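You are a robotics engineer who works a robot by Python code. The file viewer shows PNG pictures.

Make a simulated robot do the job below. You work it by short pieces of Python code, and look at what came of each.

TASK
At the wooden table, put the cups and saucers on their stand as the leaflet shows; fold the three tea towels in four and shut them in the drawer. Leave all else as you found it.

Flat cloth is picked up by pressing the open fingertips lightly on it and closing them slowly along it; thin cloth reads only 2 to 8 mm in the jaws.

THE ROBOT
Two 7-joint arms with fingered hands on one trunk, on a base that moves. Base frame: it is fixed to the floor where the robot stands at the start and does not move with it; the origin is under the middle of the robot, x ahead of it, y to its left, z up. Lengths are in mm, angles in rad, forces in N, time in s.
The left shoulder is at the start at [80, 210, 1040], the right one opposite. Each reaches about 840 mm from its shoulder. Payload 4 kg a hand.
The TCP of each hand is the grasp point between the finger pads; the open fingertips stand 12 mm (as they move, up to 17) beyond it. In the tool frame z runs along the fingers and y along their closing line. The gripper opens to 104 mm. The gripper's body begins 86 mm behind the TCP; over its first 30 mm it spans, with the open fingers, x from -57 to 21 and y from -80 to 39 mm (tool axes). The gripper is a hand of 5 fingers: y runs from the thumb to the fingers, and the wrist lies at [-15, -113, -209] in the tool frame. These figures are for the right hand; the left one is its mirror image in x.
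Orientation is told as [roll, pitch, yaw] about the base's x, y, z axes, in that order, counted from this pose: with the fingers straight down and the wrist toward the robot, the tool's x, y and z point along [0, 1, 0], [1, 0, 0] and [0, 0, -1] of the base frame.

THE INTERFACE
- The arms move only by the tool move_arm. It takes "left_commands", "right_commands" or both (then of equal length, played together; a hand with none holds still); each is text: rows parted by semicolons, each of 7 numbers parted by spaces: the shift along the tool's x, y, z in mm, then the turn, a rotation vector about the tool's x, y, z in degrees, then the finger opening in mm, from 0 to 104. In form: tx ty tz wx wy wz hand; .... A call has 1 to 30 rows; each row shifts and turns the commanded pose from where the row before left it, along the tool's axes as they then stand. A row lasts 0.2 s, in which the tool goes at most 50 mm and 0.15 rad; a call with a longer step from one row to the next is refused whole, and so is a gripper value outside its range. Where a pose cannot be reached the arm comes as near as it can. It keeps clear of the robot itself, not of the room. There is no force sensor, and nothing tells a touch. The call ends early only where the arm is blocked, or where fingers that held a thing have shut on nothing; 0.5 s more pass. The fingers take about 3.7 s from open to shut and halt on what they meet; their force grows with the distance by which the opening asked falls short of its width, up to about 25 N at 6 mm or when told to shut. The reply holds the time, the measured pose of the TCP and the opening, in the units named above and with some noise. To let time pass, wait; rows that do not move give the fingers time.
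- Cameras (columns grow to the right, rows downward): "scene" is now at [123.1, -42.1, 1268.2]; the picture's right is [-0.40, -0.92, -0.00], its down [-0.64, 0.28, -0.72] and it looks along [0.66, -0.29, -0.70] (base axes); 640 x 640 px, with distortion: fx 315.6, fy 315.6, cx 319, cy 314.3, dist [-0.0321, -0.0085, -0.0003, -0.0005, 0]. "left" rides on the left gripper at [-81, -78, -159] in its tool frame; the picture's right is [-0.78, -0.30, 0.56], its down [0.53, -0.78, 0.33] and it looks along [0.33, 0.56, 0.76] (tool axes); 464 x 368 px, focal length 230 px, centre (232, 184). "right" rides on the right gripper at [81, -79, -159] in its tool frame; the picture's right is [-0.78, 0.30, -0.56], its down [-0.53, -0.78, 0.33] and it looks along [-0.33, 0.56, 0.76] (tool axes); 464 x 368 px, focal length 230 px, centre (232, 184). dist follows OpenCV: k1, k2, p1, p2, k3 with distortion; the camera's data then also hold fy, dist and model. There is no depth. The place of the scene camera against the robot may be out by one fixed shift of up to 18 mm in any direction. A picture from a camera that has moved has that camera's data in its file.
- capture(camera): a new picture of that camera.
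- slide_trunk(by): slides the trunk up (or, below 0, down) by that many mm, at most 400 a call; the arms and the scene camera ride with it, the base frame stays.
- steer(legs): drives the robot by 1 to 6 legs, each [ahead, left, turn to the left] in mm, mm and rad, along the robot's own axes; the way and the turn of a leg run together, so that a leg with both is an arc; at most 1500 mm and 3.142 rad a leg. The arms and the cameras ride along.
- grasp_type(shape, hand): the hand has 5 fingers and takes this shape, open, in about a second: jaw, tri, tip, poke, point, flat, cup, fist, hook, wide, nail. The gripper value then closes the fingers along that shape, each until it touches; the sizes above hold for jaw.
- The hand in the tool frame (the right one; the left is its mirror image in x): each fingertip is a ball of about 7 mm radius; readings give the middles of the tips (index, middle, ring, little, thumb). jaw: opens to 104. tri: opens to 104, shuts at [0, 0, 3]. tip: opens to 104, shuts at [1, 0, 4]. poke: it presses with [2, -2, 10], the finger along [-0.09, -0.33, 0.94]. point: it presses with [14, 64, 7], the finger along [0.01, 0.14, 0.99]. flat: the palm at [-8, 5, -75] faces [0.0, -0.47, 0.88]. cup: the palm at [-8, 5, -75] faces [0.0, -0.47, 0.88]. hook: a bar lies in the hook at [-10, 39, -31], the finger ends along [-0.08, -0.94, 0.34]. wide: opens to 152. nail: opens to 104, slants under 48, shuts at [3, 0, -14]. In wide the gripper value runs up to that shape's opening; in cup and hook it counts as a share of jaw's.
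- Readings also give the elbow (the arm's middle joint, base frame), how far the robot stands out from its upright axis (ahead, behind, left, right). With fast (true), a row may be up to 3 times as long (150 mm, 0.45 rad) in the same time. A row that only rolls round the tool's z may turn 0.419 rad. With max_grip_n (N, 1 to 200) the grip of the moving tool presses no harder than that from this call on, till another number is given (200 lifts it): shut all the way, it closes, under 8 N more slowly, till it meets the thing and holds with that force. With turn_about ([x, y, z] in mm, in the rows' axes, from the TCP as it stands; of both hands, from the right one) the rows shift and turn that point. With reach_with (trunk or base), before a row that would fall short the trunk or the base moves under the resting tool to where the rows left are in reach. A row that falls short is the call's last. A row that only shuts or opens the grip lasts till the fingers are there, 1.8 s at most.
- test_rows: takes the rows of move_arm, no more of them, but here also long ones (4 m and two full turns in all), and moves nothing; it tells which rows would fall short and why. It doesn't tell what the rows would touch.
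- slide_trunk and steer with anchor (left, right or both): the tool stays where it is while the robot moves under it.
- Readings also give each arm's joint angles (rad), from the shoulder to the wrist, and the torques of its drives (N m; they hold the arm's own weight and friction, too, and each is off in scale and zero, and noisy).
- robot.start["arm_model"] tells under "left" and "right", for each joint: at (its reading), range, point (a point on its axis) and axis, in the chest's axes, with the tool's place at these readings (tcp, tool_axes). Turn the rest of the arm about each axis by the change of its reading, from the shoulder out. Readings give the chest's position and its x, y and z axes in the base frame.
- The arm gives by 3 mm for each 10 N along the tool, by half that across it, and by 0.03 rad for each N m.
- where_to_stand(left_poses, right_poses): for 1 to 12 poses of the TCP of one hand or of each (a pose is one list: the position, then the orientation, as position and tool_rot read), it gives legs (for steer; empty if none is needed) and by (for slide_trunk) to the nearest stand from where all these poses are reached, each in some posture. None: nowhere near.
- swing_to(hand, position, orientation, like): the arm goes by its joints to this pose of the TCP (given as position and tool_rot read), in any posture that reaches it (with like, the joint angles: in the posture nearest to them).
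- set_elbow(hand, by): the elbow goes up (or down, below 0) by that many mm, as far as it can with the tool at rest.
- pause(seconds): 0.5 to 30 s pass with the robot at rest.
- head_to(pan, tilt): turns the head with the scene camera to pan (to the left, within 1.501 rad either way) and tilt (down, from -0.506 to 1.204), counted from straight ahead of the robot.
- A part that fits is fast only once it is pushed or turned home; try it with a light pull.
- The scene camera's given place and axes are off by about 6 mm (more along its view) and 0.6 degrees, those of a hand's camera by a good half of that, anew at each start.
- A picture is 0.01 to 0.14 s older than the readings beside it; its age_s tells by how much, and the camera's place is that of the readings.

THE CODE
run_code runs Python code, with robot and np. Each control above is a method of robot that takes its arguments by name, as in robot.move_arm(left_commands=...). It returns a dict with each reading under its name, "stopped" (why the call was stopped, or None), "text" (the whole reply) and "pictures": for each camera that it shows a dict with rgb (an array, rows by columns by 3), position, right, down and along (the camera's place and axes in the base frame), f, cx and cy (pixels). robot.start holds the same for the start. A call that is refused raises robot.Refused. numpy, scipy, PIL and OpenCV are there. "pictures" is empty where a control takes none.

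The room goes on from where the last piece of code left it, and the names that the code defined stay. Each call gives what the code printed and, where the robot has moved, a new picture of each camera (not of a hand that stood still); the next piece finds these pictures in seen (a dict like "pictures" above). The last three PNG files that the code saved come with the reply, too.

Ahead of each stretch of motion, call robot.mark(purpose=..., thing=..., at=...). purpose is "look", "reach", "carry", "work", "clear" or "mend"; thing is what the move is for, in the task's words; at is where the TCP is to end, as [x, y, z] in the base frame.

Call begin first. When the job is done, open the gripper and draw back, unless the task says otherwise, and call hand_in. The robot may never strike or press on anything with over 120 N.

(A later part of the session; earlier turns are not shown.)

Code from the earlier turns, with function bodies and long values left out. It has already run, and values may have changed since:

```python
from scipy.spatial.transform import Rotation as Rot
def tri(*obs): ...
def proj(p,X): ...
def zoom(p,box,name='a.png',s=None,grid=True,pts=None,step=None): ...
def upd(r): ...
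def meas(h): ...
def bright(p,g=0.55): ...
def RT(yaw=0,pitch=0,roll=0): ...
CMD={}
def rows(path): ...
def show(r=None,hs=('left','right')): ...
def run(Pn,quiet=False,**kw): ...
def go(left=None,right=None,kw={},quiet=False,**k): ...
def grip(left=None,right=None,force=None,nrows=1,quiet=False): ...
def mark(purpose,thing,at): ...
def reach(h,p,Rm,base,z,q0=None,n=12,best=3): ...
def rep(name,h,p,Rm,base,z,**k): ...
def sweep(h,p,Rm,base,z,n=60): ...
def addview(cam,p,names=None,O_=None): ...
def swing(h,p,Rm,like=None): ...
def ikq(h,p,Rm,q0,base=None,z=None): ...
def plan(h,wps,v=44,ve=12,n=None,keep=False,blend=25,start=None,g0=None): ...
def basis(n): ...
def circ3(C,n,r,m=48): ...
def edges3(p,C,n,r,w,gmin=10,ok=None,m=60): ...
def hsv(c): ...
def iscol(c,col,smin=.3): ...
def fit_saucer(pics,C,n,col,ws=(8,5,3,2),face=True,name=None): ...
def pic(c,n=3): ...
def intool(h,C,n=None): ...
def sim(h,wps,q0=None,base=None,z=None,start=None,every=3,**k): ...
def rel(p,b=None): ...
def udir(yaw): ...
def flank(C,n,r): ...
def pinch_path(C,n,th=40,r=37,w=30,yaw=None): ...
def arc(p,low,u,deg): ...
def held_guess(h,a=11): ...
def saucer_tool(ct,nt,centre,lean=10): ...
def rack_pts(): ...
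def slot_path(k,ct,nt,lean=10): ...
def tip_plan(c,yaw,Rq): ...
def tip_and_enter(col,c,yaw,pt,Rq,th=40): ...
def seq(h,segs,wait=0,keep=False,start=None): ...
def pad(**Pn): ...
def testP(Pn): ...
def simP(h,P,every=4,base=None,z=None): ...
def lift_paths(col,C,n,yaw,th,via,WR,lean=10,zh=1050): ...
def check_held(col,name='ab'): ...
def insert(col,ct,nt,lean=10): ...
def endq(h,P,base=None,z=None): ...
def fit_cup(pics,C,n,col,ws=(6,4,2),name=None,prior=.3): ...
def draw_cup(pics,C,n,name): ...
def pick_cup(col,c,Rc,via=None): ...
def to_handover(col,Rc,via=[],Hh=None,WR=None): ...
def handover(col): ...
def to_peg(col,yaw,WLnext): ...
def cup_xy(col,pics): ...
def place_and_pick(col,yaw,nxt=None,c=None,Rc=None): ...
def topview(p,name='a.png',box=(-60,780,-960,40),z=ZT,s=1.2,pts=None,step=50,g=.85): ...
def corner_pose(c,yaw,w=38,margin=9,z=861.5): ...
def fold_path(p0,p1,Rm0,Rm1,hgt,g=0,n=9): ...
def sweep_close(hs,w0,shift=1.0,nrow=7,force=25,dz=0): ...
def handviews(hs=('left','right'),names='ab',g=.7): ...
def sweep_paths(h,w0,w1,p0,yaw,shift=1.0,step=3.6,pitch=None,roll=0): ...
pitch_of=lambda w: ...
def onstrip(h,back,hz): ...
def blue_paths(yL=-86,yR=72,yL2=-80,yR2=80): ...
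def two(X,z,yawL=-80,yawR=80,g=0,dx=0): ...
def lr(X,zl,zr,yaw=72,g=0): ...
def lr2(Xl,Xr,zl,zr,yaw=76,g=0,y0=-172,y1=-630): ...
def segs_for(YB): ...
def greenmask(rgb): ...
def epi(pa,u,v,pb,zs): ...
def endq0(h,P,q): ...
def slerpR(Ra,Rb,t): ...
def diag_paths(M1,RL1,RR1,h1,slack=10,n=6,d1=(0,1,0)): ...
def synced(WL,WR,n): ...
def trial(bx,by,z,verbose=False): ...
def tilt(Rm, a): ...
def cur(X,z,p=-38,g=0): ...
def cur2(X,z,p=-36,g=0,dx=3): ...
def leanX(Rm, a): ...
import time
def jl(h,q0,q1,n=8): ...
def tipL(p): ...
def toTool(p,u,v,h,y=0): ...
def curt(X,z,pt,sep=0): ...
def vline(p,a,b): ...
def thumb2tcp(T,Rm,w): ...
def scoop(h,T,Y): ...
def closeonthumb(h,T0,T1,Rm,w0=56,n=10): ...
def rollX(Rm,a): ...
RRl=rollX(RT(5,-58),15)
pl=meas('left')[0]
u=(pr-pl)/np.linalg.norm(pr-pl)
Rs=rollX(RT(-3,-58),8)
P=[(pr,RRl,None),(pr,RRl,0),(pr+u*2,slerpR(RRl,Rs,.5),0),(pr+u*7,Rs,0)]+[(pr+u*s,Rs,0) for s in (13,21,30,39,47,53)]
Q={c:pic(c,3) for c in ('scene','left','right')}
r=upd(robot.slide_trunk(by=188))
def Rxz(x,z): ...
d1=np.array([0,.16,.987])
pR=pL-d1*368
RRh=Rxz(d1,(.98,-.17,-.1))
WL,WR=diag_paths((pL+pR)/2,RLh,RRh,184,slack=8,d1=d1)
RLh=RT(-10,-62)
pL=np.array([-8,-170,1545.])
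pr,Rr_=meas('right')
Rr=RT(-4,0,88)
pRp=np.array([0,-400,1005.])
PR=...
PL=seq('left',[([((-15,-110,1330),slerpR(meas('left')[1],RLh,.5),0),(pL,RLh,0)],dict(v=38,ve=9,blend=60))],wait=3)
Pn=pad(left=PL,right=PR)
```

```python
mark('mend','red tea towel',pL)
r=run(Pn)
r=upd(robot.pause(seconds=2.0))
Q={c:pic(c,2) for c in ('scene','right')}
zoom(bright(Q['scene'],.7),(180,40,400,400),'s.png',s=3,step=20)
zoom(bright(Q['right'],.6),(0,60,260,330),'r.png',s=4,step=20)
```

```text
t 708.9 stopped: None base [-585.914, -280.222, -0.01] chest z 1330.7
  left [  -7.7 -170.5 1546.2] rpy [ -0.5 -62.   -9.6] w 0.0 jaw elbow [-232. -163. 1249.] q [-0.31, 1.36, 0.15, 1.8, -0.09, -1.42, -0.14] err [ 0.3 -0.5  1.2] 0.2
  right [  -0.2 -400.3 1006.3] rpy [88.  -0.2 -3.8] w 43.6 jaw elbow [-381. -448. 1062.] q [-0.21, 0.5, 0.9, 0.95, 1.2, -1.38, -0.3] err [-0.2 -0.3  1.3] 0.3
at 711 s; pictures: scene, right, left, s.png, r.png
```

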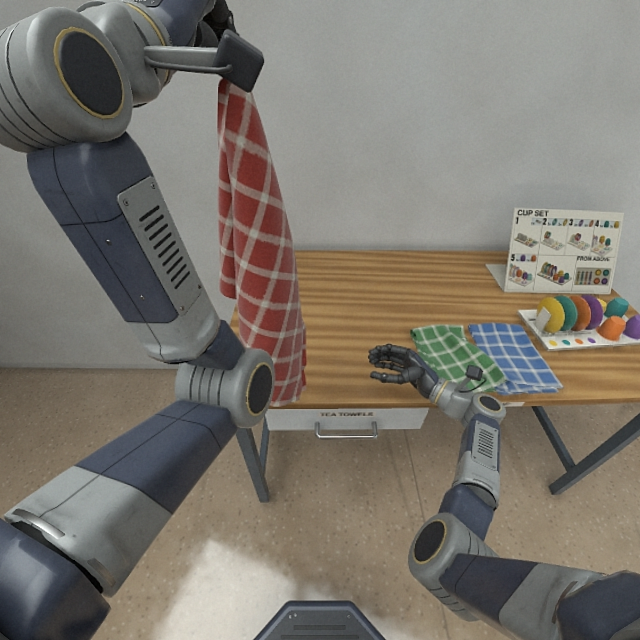

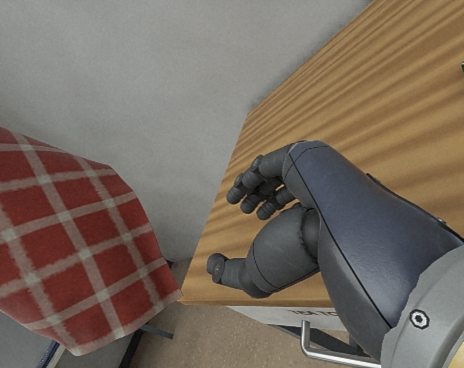

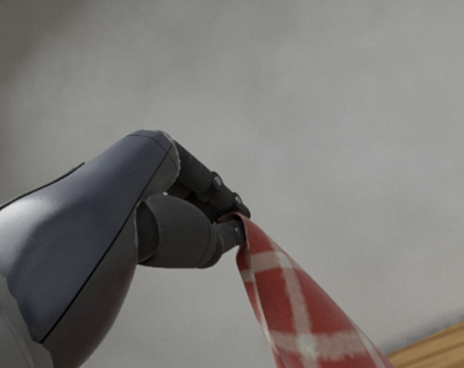

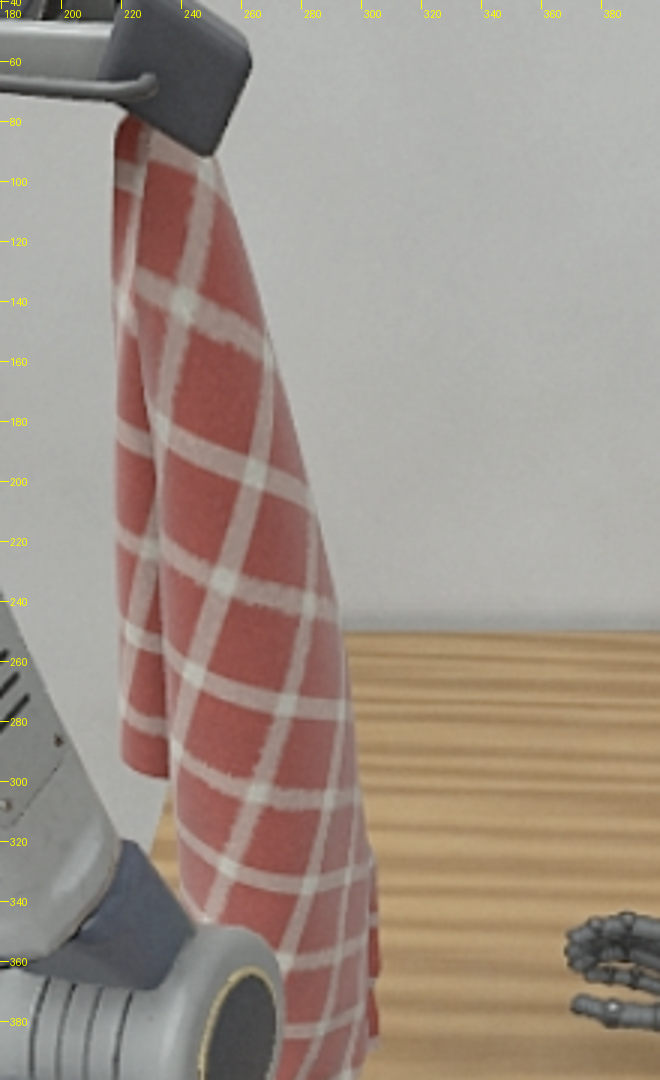

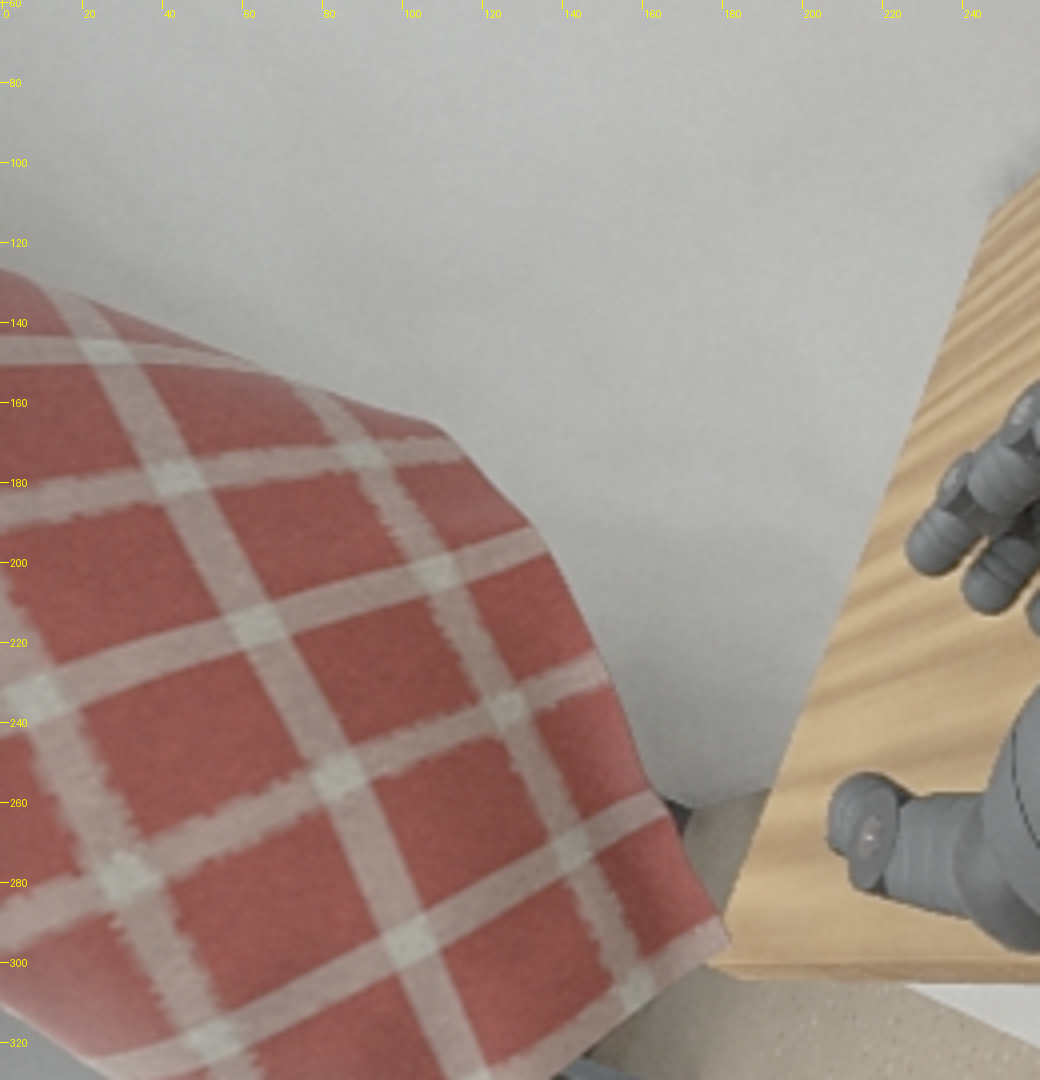

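```python
time.sleep(2.5)
Q={c:pic(c,3) for c in ('scene','right')}
zoom(bright(Q['scene'],.7),(230,310,330,430),'s.png',s=9,step=10)
zoom(bright(Q['right'],.6),(0,140,220,368),'r.png',s=4,step=20)
```

```text
at 715 s; pictures: s.png, r.png
```

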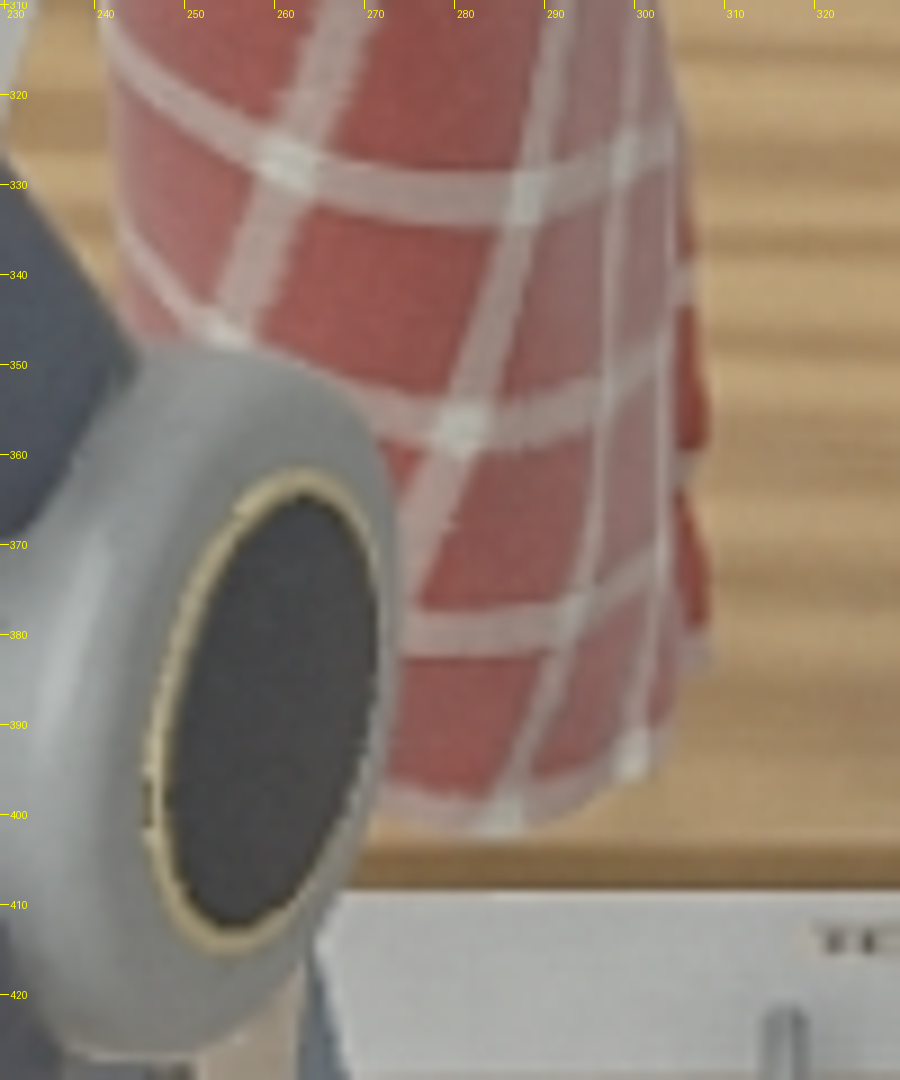

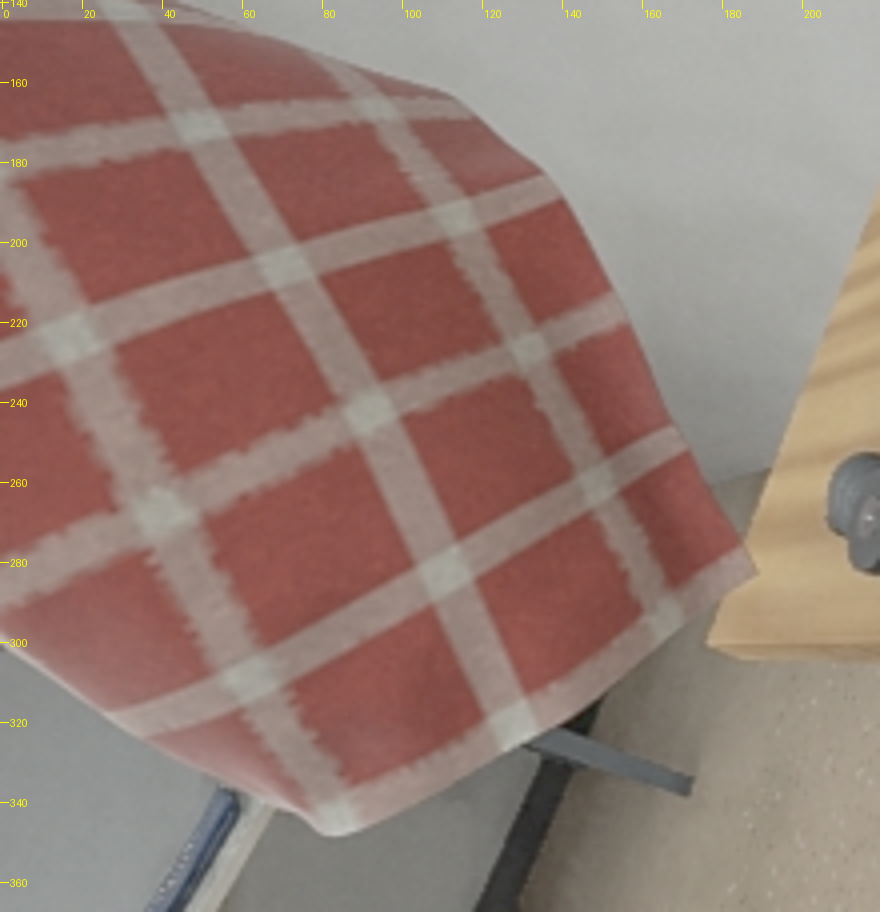

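```python
S,R_=Q['scene'],Q['right']
for nm_,a,b in [('tip',(189,282),(308.5,383)),('e2',(128,320),(299.5,393)),('e3',(83,343),(285,399.5)),('c2',(111,282),(302.5,373)),('c3',(62,309),(293,378)),('long1',(170,249),(307,361)),('long2',(155,216),(306,341))]:
    X,res=tri((R_,*a),(S,*b)); print(nm_,X.round(),res,np.linalg.norm(X-meas('left')[0]).round())
```

```text
tip [ -17. -253.  956.] [0.2, 0.2] 596.0
e2 [ -77. -236. 1004.] [0.1, 0.1] 551.0
e3 [-109. -210. 1030.] [0.6, 0.6] 527.0
c2 [ -51. -243. 1041.] [2.3, 2.3] 512.0
c3 [ -87. -227. 1069.] [0.6, 0.6] 487.0
long1 [  12. -250.  998.] [1.1, 1.1] 554.0
long2 [  41. -247. 1035.] [0.3, 0.3] 519.0
at 715 s; pictures: none, as the robot has not moved
```

```python
Ra=Rxz((0,0,1),(np.cos(np.radians(16)),np.sin(np.radians(16)),.1)); pA=np.array([-21,-249,988.])
W=[((-75,-345,990),slerpR(CMD['right'][1],Ra,.7),46),(pA-Ra[:,2]*70+[0,-4,0],Ra,46),(pA,Ra,46)]
P=plan('right',W,v=36,ve=9,blend=25)
simP('right',P,every=3); testP({'right':P})
```

```text
r 2 [ -20. -386. 1002.] q [-0.59, 0.27, 1.05, 1.19, 1.48, -1.04, -0.29] el [-461. -437. 1039.] m 0.97 
   r 5 [ -47. -366.  996.] q [-0.94, -0.12, 0.75, 1.38, 2.73, -0.34, -1.1] el [-549. -521. 1035.] m 0.13 
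   r 8 [ -74. -343.  990.] q [1.06, -0.44, -0.97, 1.38, 2.79, -0.47, -1.59] el [-590. -378. 1064.] m 0.07 
   r 11 [ -85. -283.  982.] q [1.43, -0.81, -1.05, 1.08, 2.82, -0.89, -1.99] el [-555. -270. 1131.] m 0.04 
   r 14 [ -29. -252.  987.] q [1.75, -0.86, -1.2, 0.78, 2.79, -1.02, -2.12] el [-485. -257. 1142.] m 0.08 
   r 15 [ -21. -249.  988.] q [1.79, -0.87, -1.22, 0.75, 2.78, -1.02, -2.13] el [-476. -258. 1142.] m 0.08 
16 rows: every row is in reach
at 717 s; pictures: scene
```

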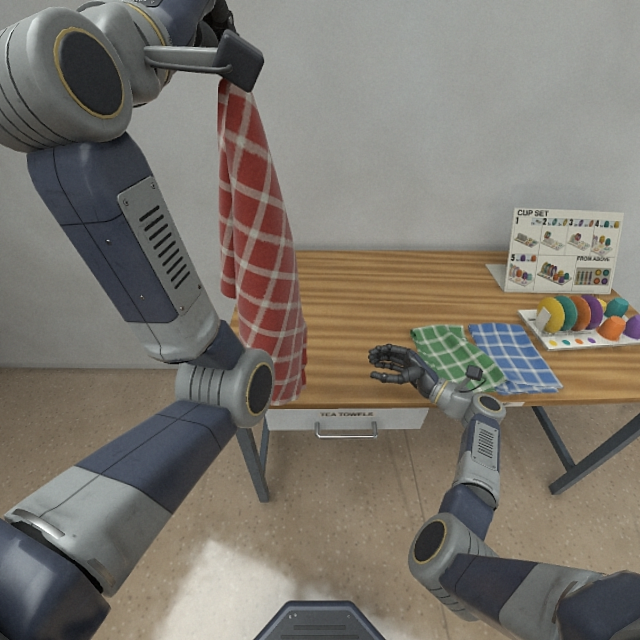

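```python
RLh2=RT(36,-62)
PL=plan('left',[(pL,RLh2,0)],v=26,ve=6); print(len(PL),endq('left',PL))
Rz46=Rot.from_euler('z',46,degrees=True).as_matrix()
pA2=pL+Rz46@(pA-pL); Ra2=Rz46@Ra; print(pA2.round(),Ra2.round(2))
PR=plan('right',[(pA2-Ra2[:,2]*105+[0,0,-2],Ra2,46)],n=len(PL)-1); simP('right',PR)
print(endq('right',plan('right',[(pA2-Ra2[:,2]*105,Ra2,46),(pA2,Ra2,46)])))
Pn={'left':PL,'right':PR}; testP(Pn)
```

```text
13 ([-0.47, 1.4, -0.24, 1.41, -1.16, -1.49, 0.4], np.float64(0.51), np.float64(0.1), np.float64(0.12), 1243)
[  40. -234.  988.] [[-0.1  0.9  0.5]
 [-0.1 -0.5  0.9]
 [ 1.   0.   0.1]]
   r 3 [  -3. -377.  997.] q [-0.42, 0.4, 0.99, 1.02, 1.36, -1.18, -0.34] el [-417. -431. 1051.] m 0.82 
   r 7 [  -7. -346.  984.] q [-0.79, 0.29, 1.13, 1.07, 1.7, -0.87, -0.49] el [-467. -423. 1041.] m 1.04 
   r 11 [  -9. -326.  976.] q [-1.03, 0.27, 1.26, 1.07, 1.96, -0.72, -0.7] el [-487. -418. 1040.] m 0.84 
([-0.92, 0.53, 1.2, 0.83, 1.9, -0.66, -0.9], np.float64(0.68), np.float64(0.2), np.float64(0.24), 1040)
12 rows: every row is in reach
at 717 s; pictures: scene
```

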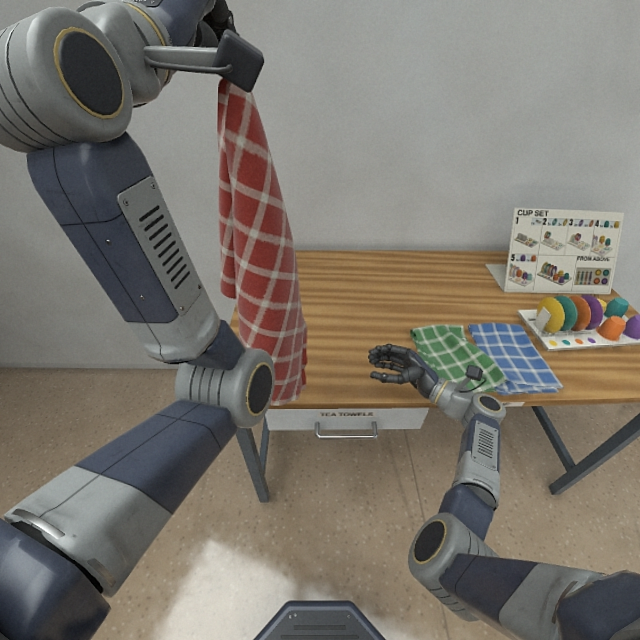

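```python
RLh2=RT(45,-62)
PL=plan('left',[(pL,RLh2,0)],v=26,ve=6); print(len(PL),endq('left',PL))
Rz55=Rot.from_euler('z',55,degrees=True).as_matrix()
pA2=pL+Rz55@(pA-pL); Ra2=Rz55@Ra; print(pA2.round())
PR=plan('right',[(pA2-Ra2[:,2]*120+[0,0,2],Ra2,46)],n=len(PL)-1); print(endq('right',PR))
Pn={'left':PL,'right':PR}
if testP(Pn):
    mark('reach','red tea towel',pA2)
    r=run(Pn); r=upd(robot.pause(seconds=1.5))
    Q={c:pic(c,2) for c in ('scene','right')}
    zoom(bright(Q['scene'],.7),(230,280,400,430),'s.png',s=6,step=10)
    zoom(bright(Q['right'],.6),(40,140,280,368),'r.png',s=4,step=20)
```

```text
15 ([-0.49, 1.44, -0.28, 1.26, -1.29, -1.57, 0.5], np.float64(0.44), np.float64(0.1), np.float64(0.12), 1243)
[  49. -226.  988.]
([-0.63, 0.4, 1.11, 0.92, 1.6, -0.99, -0.53], np.float64(0.64), np.float64(0.2), np.float64(0.04), 1052)
14 rows: every row is in reach
t 720.2 stopped: None base [-585.914, -280.222, -0.01] chest z 1330.9
  left [  -8.7 -170.7 1544.6] rpy [  0.5 -62.   44.5] w 0.0 jaw elbow [-242. -204. 1275.] q [-0.48, 1.45, -0.3, 1.27, -1.28, -1.58, 0.48] err [-0.7 -0.7 -0.4] 0.2
  right [  10.7 -339.5  977.3] rpy [ 95.6   0.  -19.2] w 45.6 jaw elbow [-434. -409. 1051.] q [-0.66, 0.4, 1.15, 0.94, 1.58, -1.0, -0.52] err [ 0.3 -0.7 -0.8] 0.2
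at 722 s; pictures: scene, right, left, s.png, r.png
```

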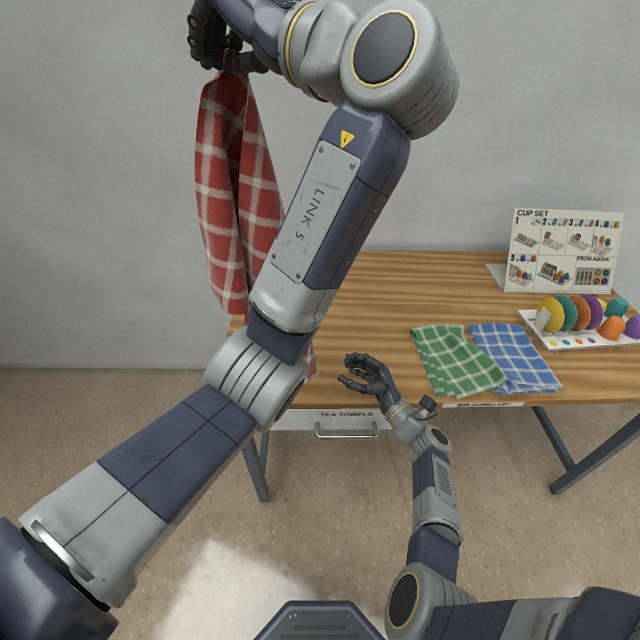

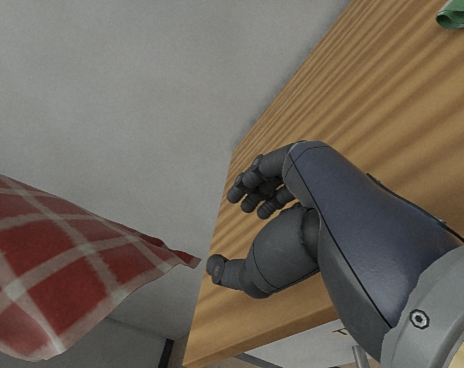

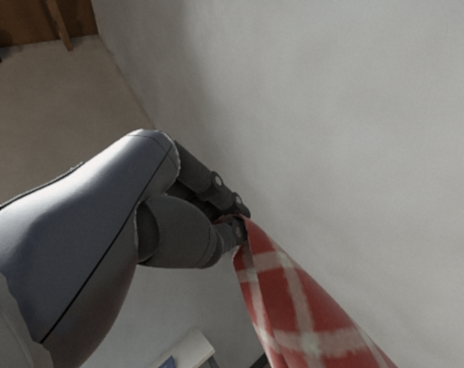

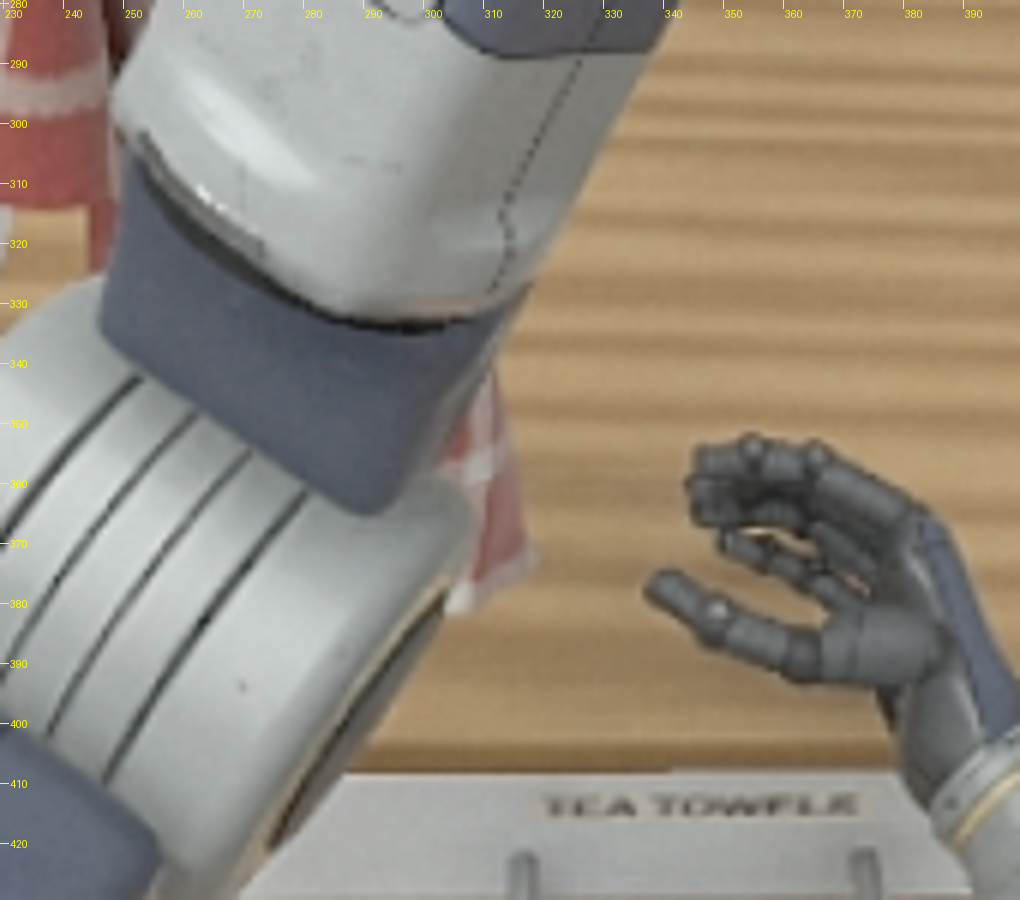

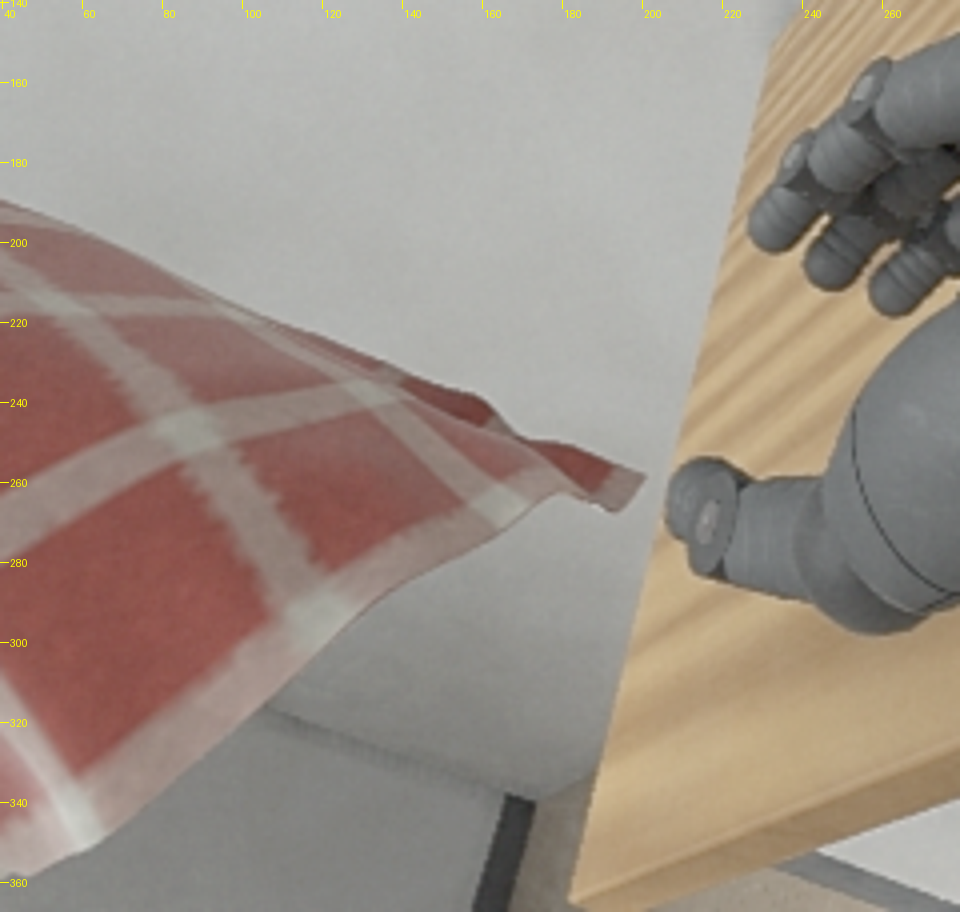

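```python
time.sleep(2.5)
Q={c:pic(c,3) for c in ('scene','right')}
S,R_=Q['scene'],Q['right']
pred=np.array([pL+Rz55@(np.array(x)-pL) for x in [(-17,-253,956),(-77,-236,1004),(-109,-210,1030),(12,-250,998)]]); print(pred.round())
zoom(bright(S,.7),(280,330,350,400),'s.png',s=12,step=10,pts=proj(S,pred).tolist())
zoom(bright(R_,.6),(70,200,230,330),'r.png',s=6,step=10,pts=proj(R_,pred).tolist())
```

```text
[[  55. -225.  956.]
 [   6. -264. 1004.]
 [ -33. -276. 1030.]
 [  69. -200.  998.]]
at 723 s; pictures: s.png, r.png
```

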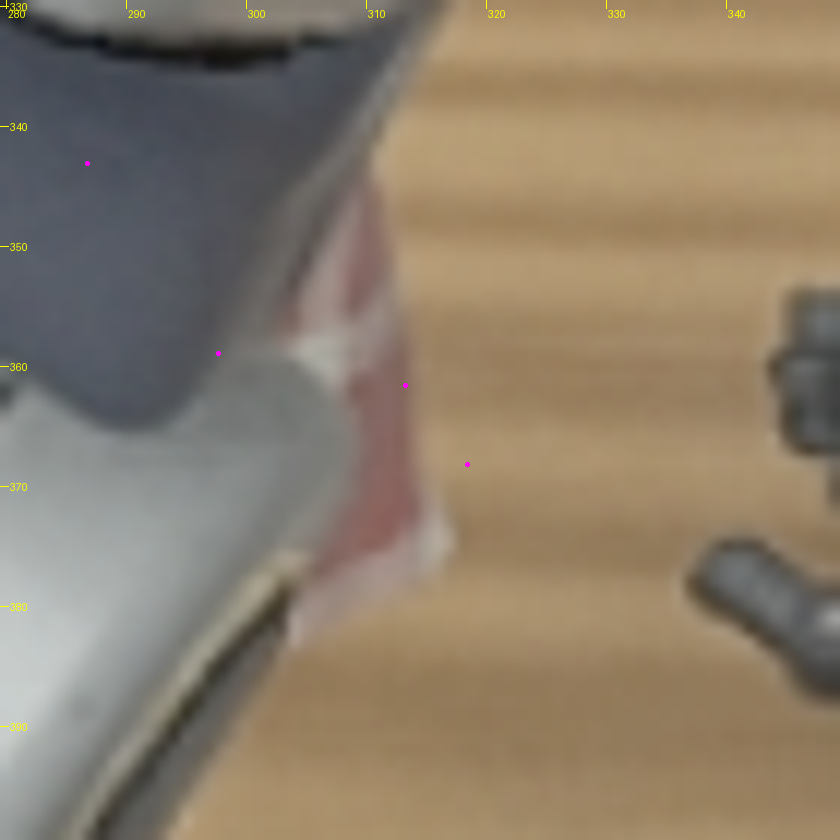

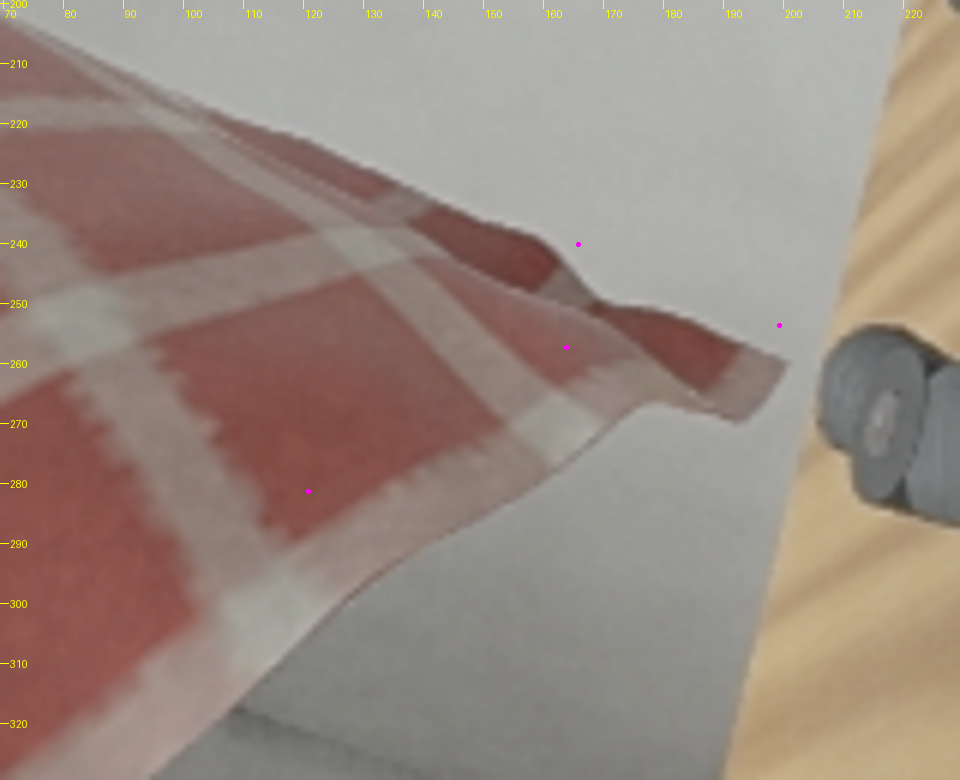

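```python
print('e3',tri((R_,114,302),(S,315.5,374.5)))
for e in epi(R_,200.5,260,S,[962,956,950]): print(e,np.linalg.norm(np.array(e[1])-meas('left')[0]).round())
for e in epi(R_,163,271,S,[1010,1004,998]): print(e,np.linalg.norm(np.array(e[1])-meas('left')[0]).round())
for e in epi(R_,165,247,S,[1004,998,992]): print(e,np.linalg.norm(np.array(e[1])-meas('left')[0]).round())
```

```text
e3 (array([ -46.3, -269.7, 1026.7]), [0.6, 0.6])
(962, [30.0, -251.0, 962.0], [307.9, 365.2]) 589.0
(956, [41.0, -235.0, 956.0], [301.3, 363.3]) 594.0
(950, [52.0, -218.0, 950.0], [295.0, 361.4]) 599.0
(1010, [-32.0, -313.0, 1010.0], [335.4, 373.5]) 554.0
(1004, [-16.0, -284.0, 1004.0], [321.9, 369.6]) 552.0
(998, [-1.0, -255.0, 998.0], [309.0, 365.9]) 553.0
(1004, [28.0, -247.0, 1004.0], [306.1, 354.3]) 547.0
(998, [50.0, -213.0, 998.0], [291.9, 348.9]) 551.0
(992, [73.0, -178.0, 992.0], [278.4, 343.7]) 558.0
at 723 s; pictures: none, as the robot has not moved
```

```python
Ra3=Rxz((0,0,1),(np.cos(np.radians(63)),np.sin(np.radians(63)),.1)); pA3=np.array([37,-234,987.])
P=plan('right',[((22,-268,973),Ra3,46),(pA3,Ra3,46)],v=22,ve=8,blend=15); print(endq('right',P))
r=run({'right':P})
R3=pic('right',3); pr,Rm=meas('right')
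zoom(bright(R3,.6),(160,160,300,300),'r.png',s=7,step=10,pts=proj(R3,pr+Rm[:,2]*3).tolist())
```

```text
([-0.94, 0.56, 1.29, 0.84, 1.8, -0.71, -0.87], np.float64(0.8), np.float64(0.1), np.float64(0.09), 1054)
t 724.7 stopped: None base [-585.914, -280.222, -0.01] chest z 1330.9
  right [  36.6 -233.5  987.4] rpy [ 95.6   0.1 -27. ] w 45.6 jaw elbow [-437. -354. 1072.] q [-0.96, 0.55, 1.29, 0.87, 1.8, -0.7, -0.86] err [-0.4  0.5  0.4] 0.1
at 725 s; pictures: scene, right, r.png
```

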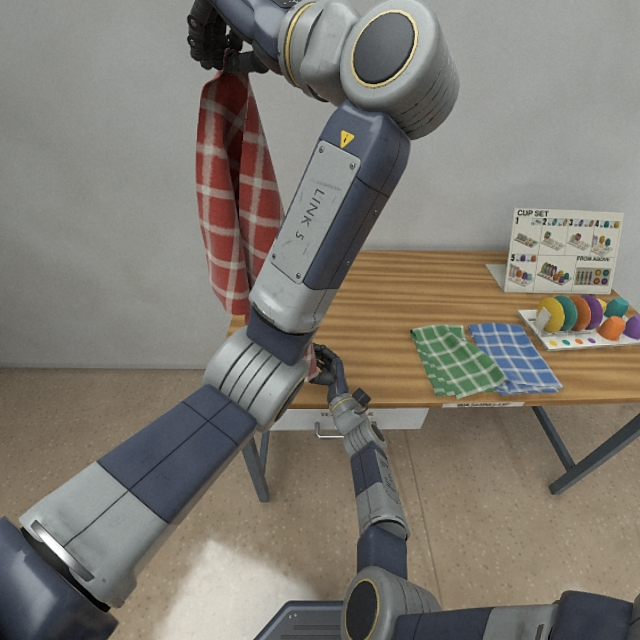

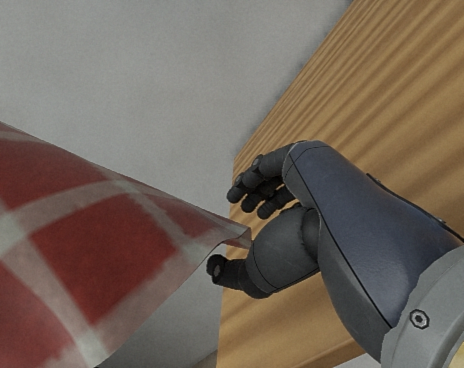

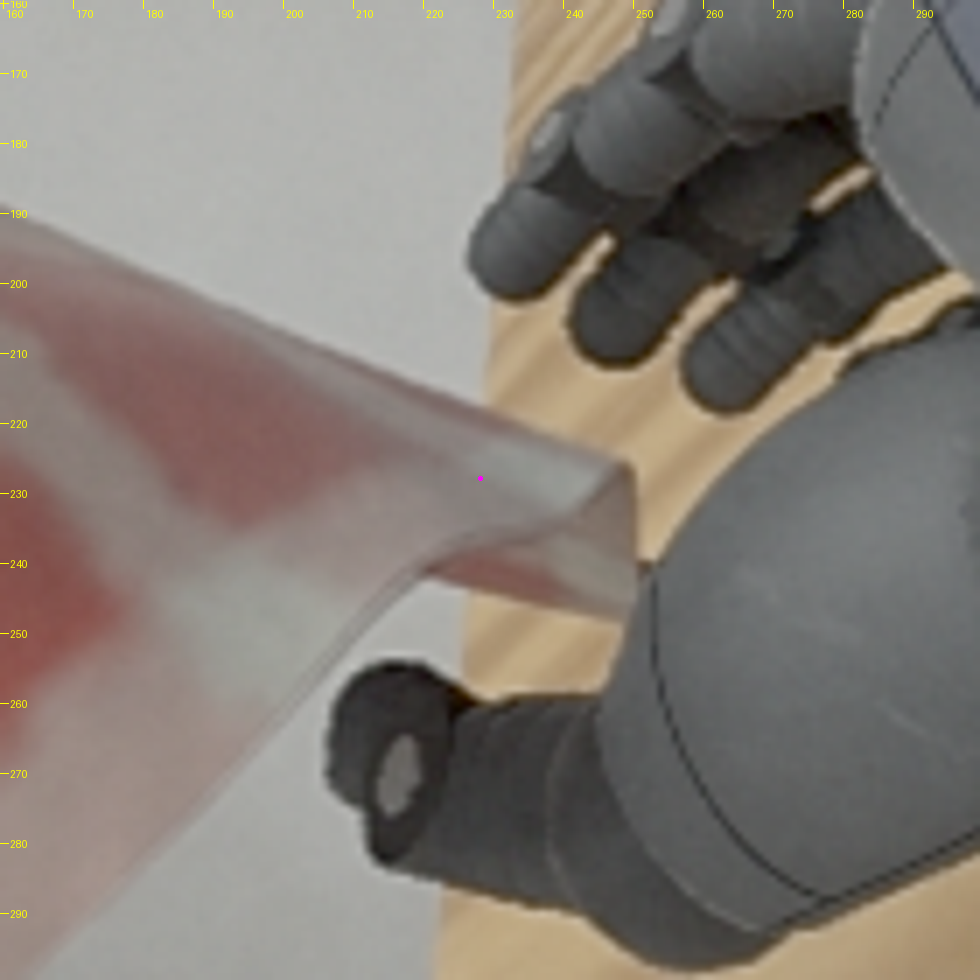

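```python
for nm_,a,b in [('tip',(200.5,260),(249,248)),('e2',(163,271),(196,250)),('kink',(192.5,270),(249,226))]:
    X,res=tri((R_,*a),(R3,*b)); print(nm_,X.round(),res,(Rm.T@(X-pr)).round(),np.linalg.norm(X-meas('left')[0]).round())
for y in (-8,0,8): print(y,[toTool(R3,u,v,'right',y).round().tolist() for u,v in [(249,248),(222,242),(249,226),(238,227)]])
```

```text
tip [  64. -200.  943.] [0.1, 0.1] [-48.   9.  38.] 606.0
e2 [  34. -193.  991.] [6.4, 6.4] [  0. -20.  35.] 555.0
kink [  16. -256.  977.] [8.5, 8.5] [ -7.  -8. -30.] 574.0
-8 [[-22.0, -8.0, -1.0], [-6.0, -8.0, 17.0], [4.0, -8.0, -33.0], [6.0, -8.0, -23.0]]
0 [[-34.0, 0.0, 17.0], [-16.0, 0.0, 37.0], [-6.0, 0.0, -18.0], [-3.0, 0.0, -7.0]]
8 [[-47.0, 8.0, 35.0], [-26.0, 8.0, 57.0], [-15.0, 8.0, -4.0], [-12.0, 8.0, 8.0]]
at 725 s; pictures: none, as the robot has not moved
```

```python
p1=pA3+Ra3[:,2]*8
P=[(pA3,Ra3,None),(pA3+(p1-pA3)*.5,Ra3,0),(p1,Ra3,0)]+[(p1,Ra3,0)]*7
r=run({'right':P},max_grip_n=16,quiet=True); r=grip(right=0,force=16)
zoom(bright(pic('right',2),.6),(150,160,300,310),'r.png',s=6,grid=False)
dd=np.linalg.norm(meas('left')[0]-meas('right')[0]); print(dd)
WL,WR=diag_paths((-60,-262,1225),RT(-25,-50),RT(12,-50),dd/2-7)
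Pn=synced(WL,WR,24)
print(endq('left',Pn['left']),endq('right',Pn['right']),testP(Pn))
simP('left',Pn['left']); simP('right',Pn['right'])
```

```text
t 728.2 stopped: None base [-585.914, -280.222, -0.01] chest z 1330.9
  right [  40.7 -226.3  987.8] rpy [ 95.6   0.1 -27. ] w 0.0 jaw elbow [-432. -351. 1075.] q [-0.95, 0.57, 1.29, 0.84, 1.8, -0.69, -0.88] err [0.1 0.6 0. ] 0.1
   tips [[9.0, 5.2, 4.1], [-11.6, 0.5, 3.9], [-27.7, -1.4, -0.5], [-41.9, 1.9, -12.0], [1.2, -6.1, 1.8]]
561.5944978362947
24 rows: every row is in reach
([0.19, 0.5, 0.61, 1.91, 1.05, -1.5, -0.84], np.float64(0.41), np.float64(0.2), np.float64(0.18), 1060) ([-0.41, 0.45, 1.0, 2.13, 0.7, -1.29, -0.77], np.float64(0.44), np.float64(0.2), np.float64(0.08), 1035) True
   l 3 [ -14. -138. 1529.] q [-0.42, 1.35, -0.23, 1.5, -1.15, -1.51, 0.35] el [-241. -185. 1246.] m 0.49 
   l 7 [ -25.  -85. 1491.] q [-0.31, 1.19, -0.07, 1.85, -0.8, -1.45, 0.09] el [-247. -154. 1203.] m 0.56 
   l 11 [ -37.  -32. 1424.] q [-0.14, 0.99, 0.19, 2.11, -0.2, -1.44, -0.19] el [-268. -108. 1151.] m 0.45 
   l 15 [ -48.    1. 1341.] q [0.05, 0.74, 0.46, 2.14, 0.47, -1.43, -0.44] el [-315.  -70. 1098.] m 0.43 
   l 19 [ -56.   11. 1267.] q [0.15, 0.57, 0.58, 2.02, 0.89, -1.45, -0.69] el [-358.  -60. 1069.] m 0.55 
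   l 23 [ -60.   12. 1225.] q [0.19, 0.5, 0.61, 1.91, 1.05, -1.5, -0.84] el [-375.  -58. 1060.] m 0.51 
   r 3 [  32. -271.  996.] q [-0.97, 0.47, 1.25, 1.01, 1.71, -0.65, -0.79] el [-450. -372. 1061.] m 0.90 
   r 7 [  16. -347. 1019.] q [-0.95, 0.29, 1.19, 1.3, 1.51, -0.62, -0.65] el [-477. -414. 1042.] m 0.91 
   r 11 [  -6. -429. 1067.] q [-0.84, 0.19, 1.17, 1.61, 1.21, -0.72, -0.53] el [-490. -442. 1035.] m 0.95 
   r 15 [ -30. -490. 1132.] q [-0.67, 0.24, 1.15, 1.87, 0.95, -0.96, -0.58] el [-470. -436. 1038.] m 0.70 
   r 19 [ -49. -523. 1191.] q [-0.5, 0.37, 1.07, 2.04, 0.78, -1.17, -0.7] el [-431. -427. 1048.] m 0.52 
   r 23 [ -60. -536. 1225.] q [-0.41, 0.45, 1.0, 2.13, 0.7, -1.29, -0.77] el [-404. -426. 1057.] m 0.44
at 729 s; pictures: scene, right, r.png
```

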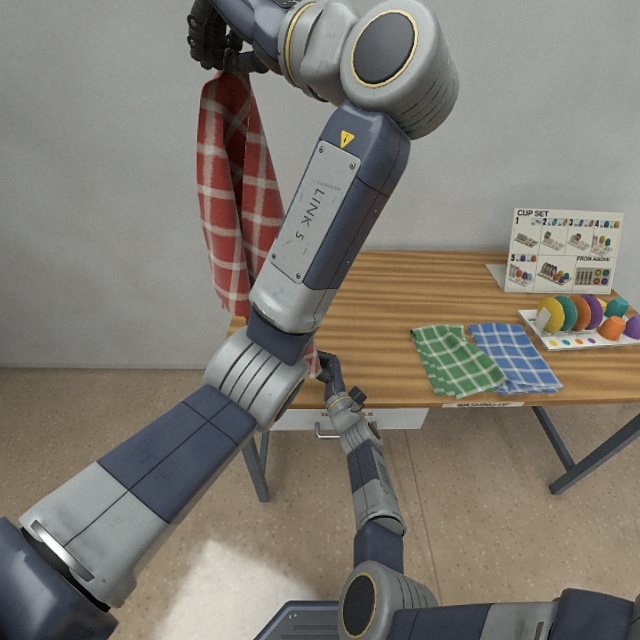

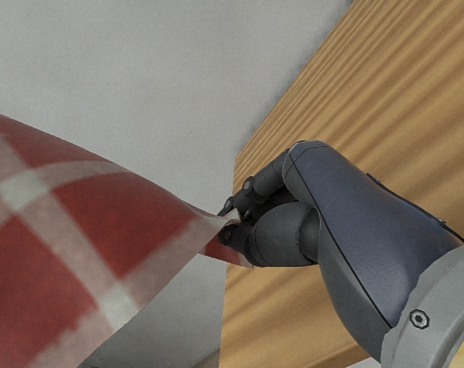

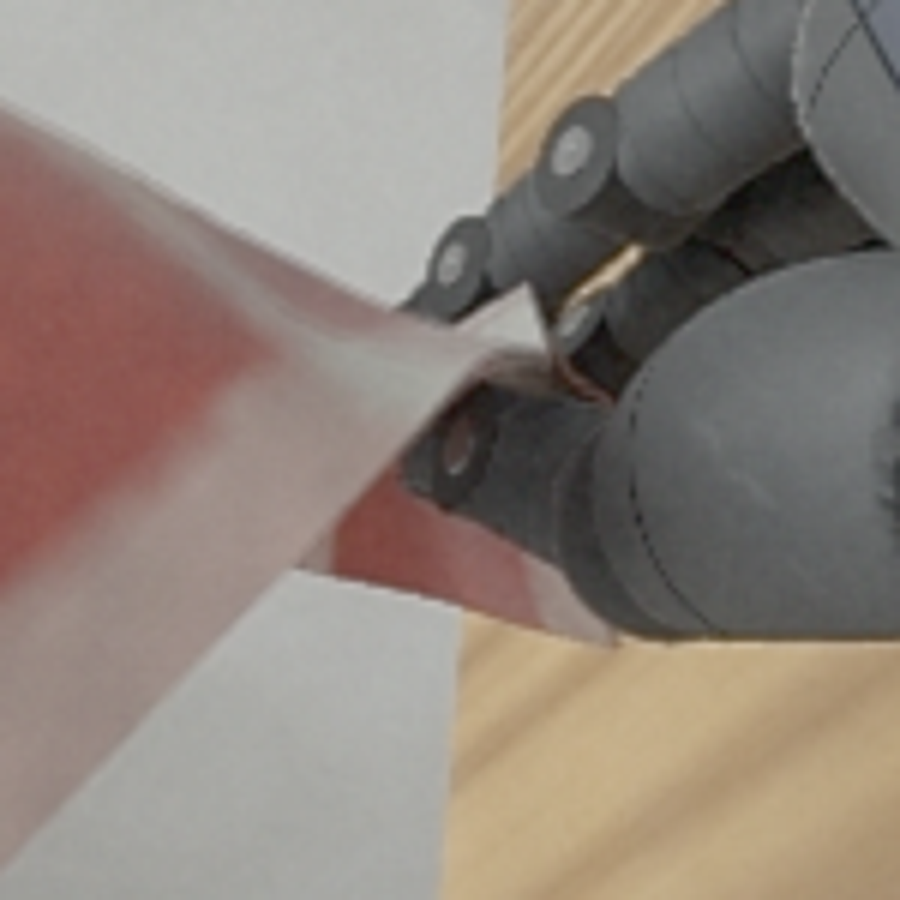

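```python
WL,WR=diag_paths((-62,-240,1228),RT(-25,-50),RT(14,-50),dd/2-7)
Pn=synced(WL,WR,24)
if testP(Pn):
    mark('work','red tea towel',WR[-1][0])
    r=run(Pn)
    r=upd(robot.slide_trunk(by=-186)); CMD.clear(); show(r)
    Q={c:pic(c,2) for c in ('scene',)}
    zoom(bright(Q['scene'],.7),(100,260,500,480),'s.png',s=3,step=20)
```

```text
24 rows: every row is in reach
t 735.2 stopped: None base [-585.914, -280.222, -0.01] chest z 1331.1
  left [ -60.9   34.8 1228.8] rpy [  0.  -50.1 -24.8] w 0.0 jaw elbow [-363.  -49. 1067.] q [0.24, 0.55, 0.64, 1.87, 1.07, -1.56, -0.86] err [1.1 1.  0.8] 0.2
  right [ -62.8 -514.4 1228.1] rpy [  0.6 -49.9  13.5] w 0.0 jaw elbow [-410. -422. 1055.] q [-0.46, 0.44, 1.0, 2.16, 0.69, -1.3, -0.74] err [-0.8 -0.6  0.1] 0.4
t 738.1 stopped: None base [-585.914, -280.222, -0.01] chest z 1145.1
  left [ -61.1   34.7 1043.6] rpy [  0.1 -50.1 -24.9] w 0.0 jaw elbow [-360.  -50.  883.] q [0.22, 0.56, 0.66, 1.87, 1.06, -1.57, -0.86] err  
  right [ -63.7 -514.1 1042.7] rpy [  0.7 -50.   13.5] w 0.0 jaw elbow [-408. -420.  870.] q [-0.47, 0.45, 1.02, 2.17, 0.69, -1.3, -0.74] err
at 738 s; pictures: scene, right, left, s.png
```

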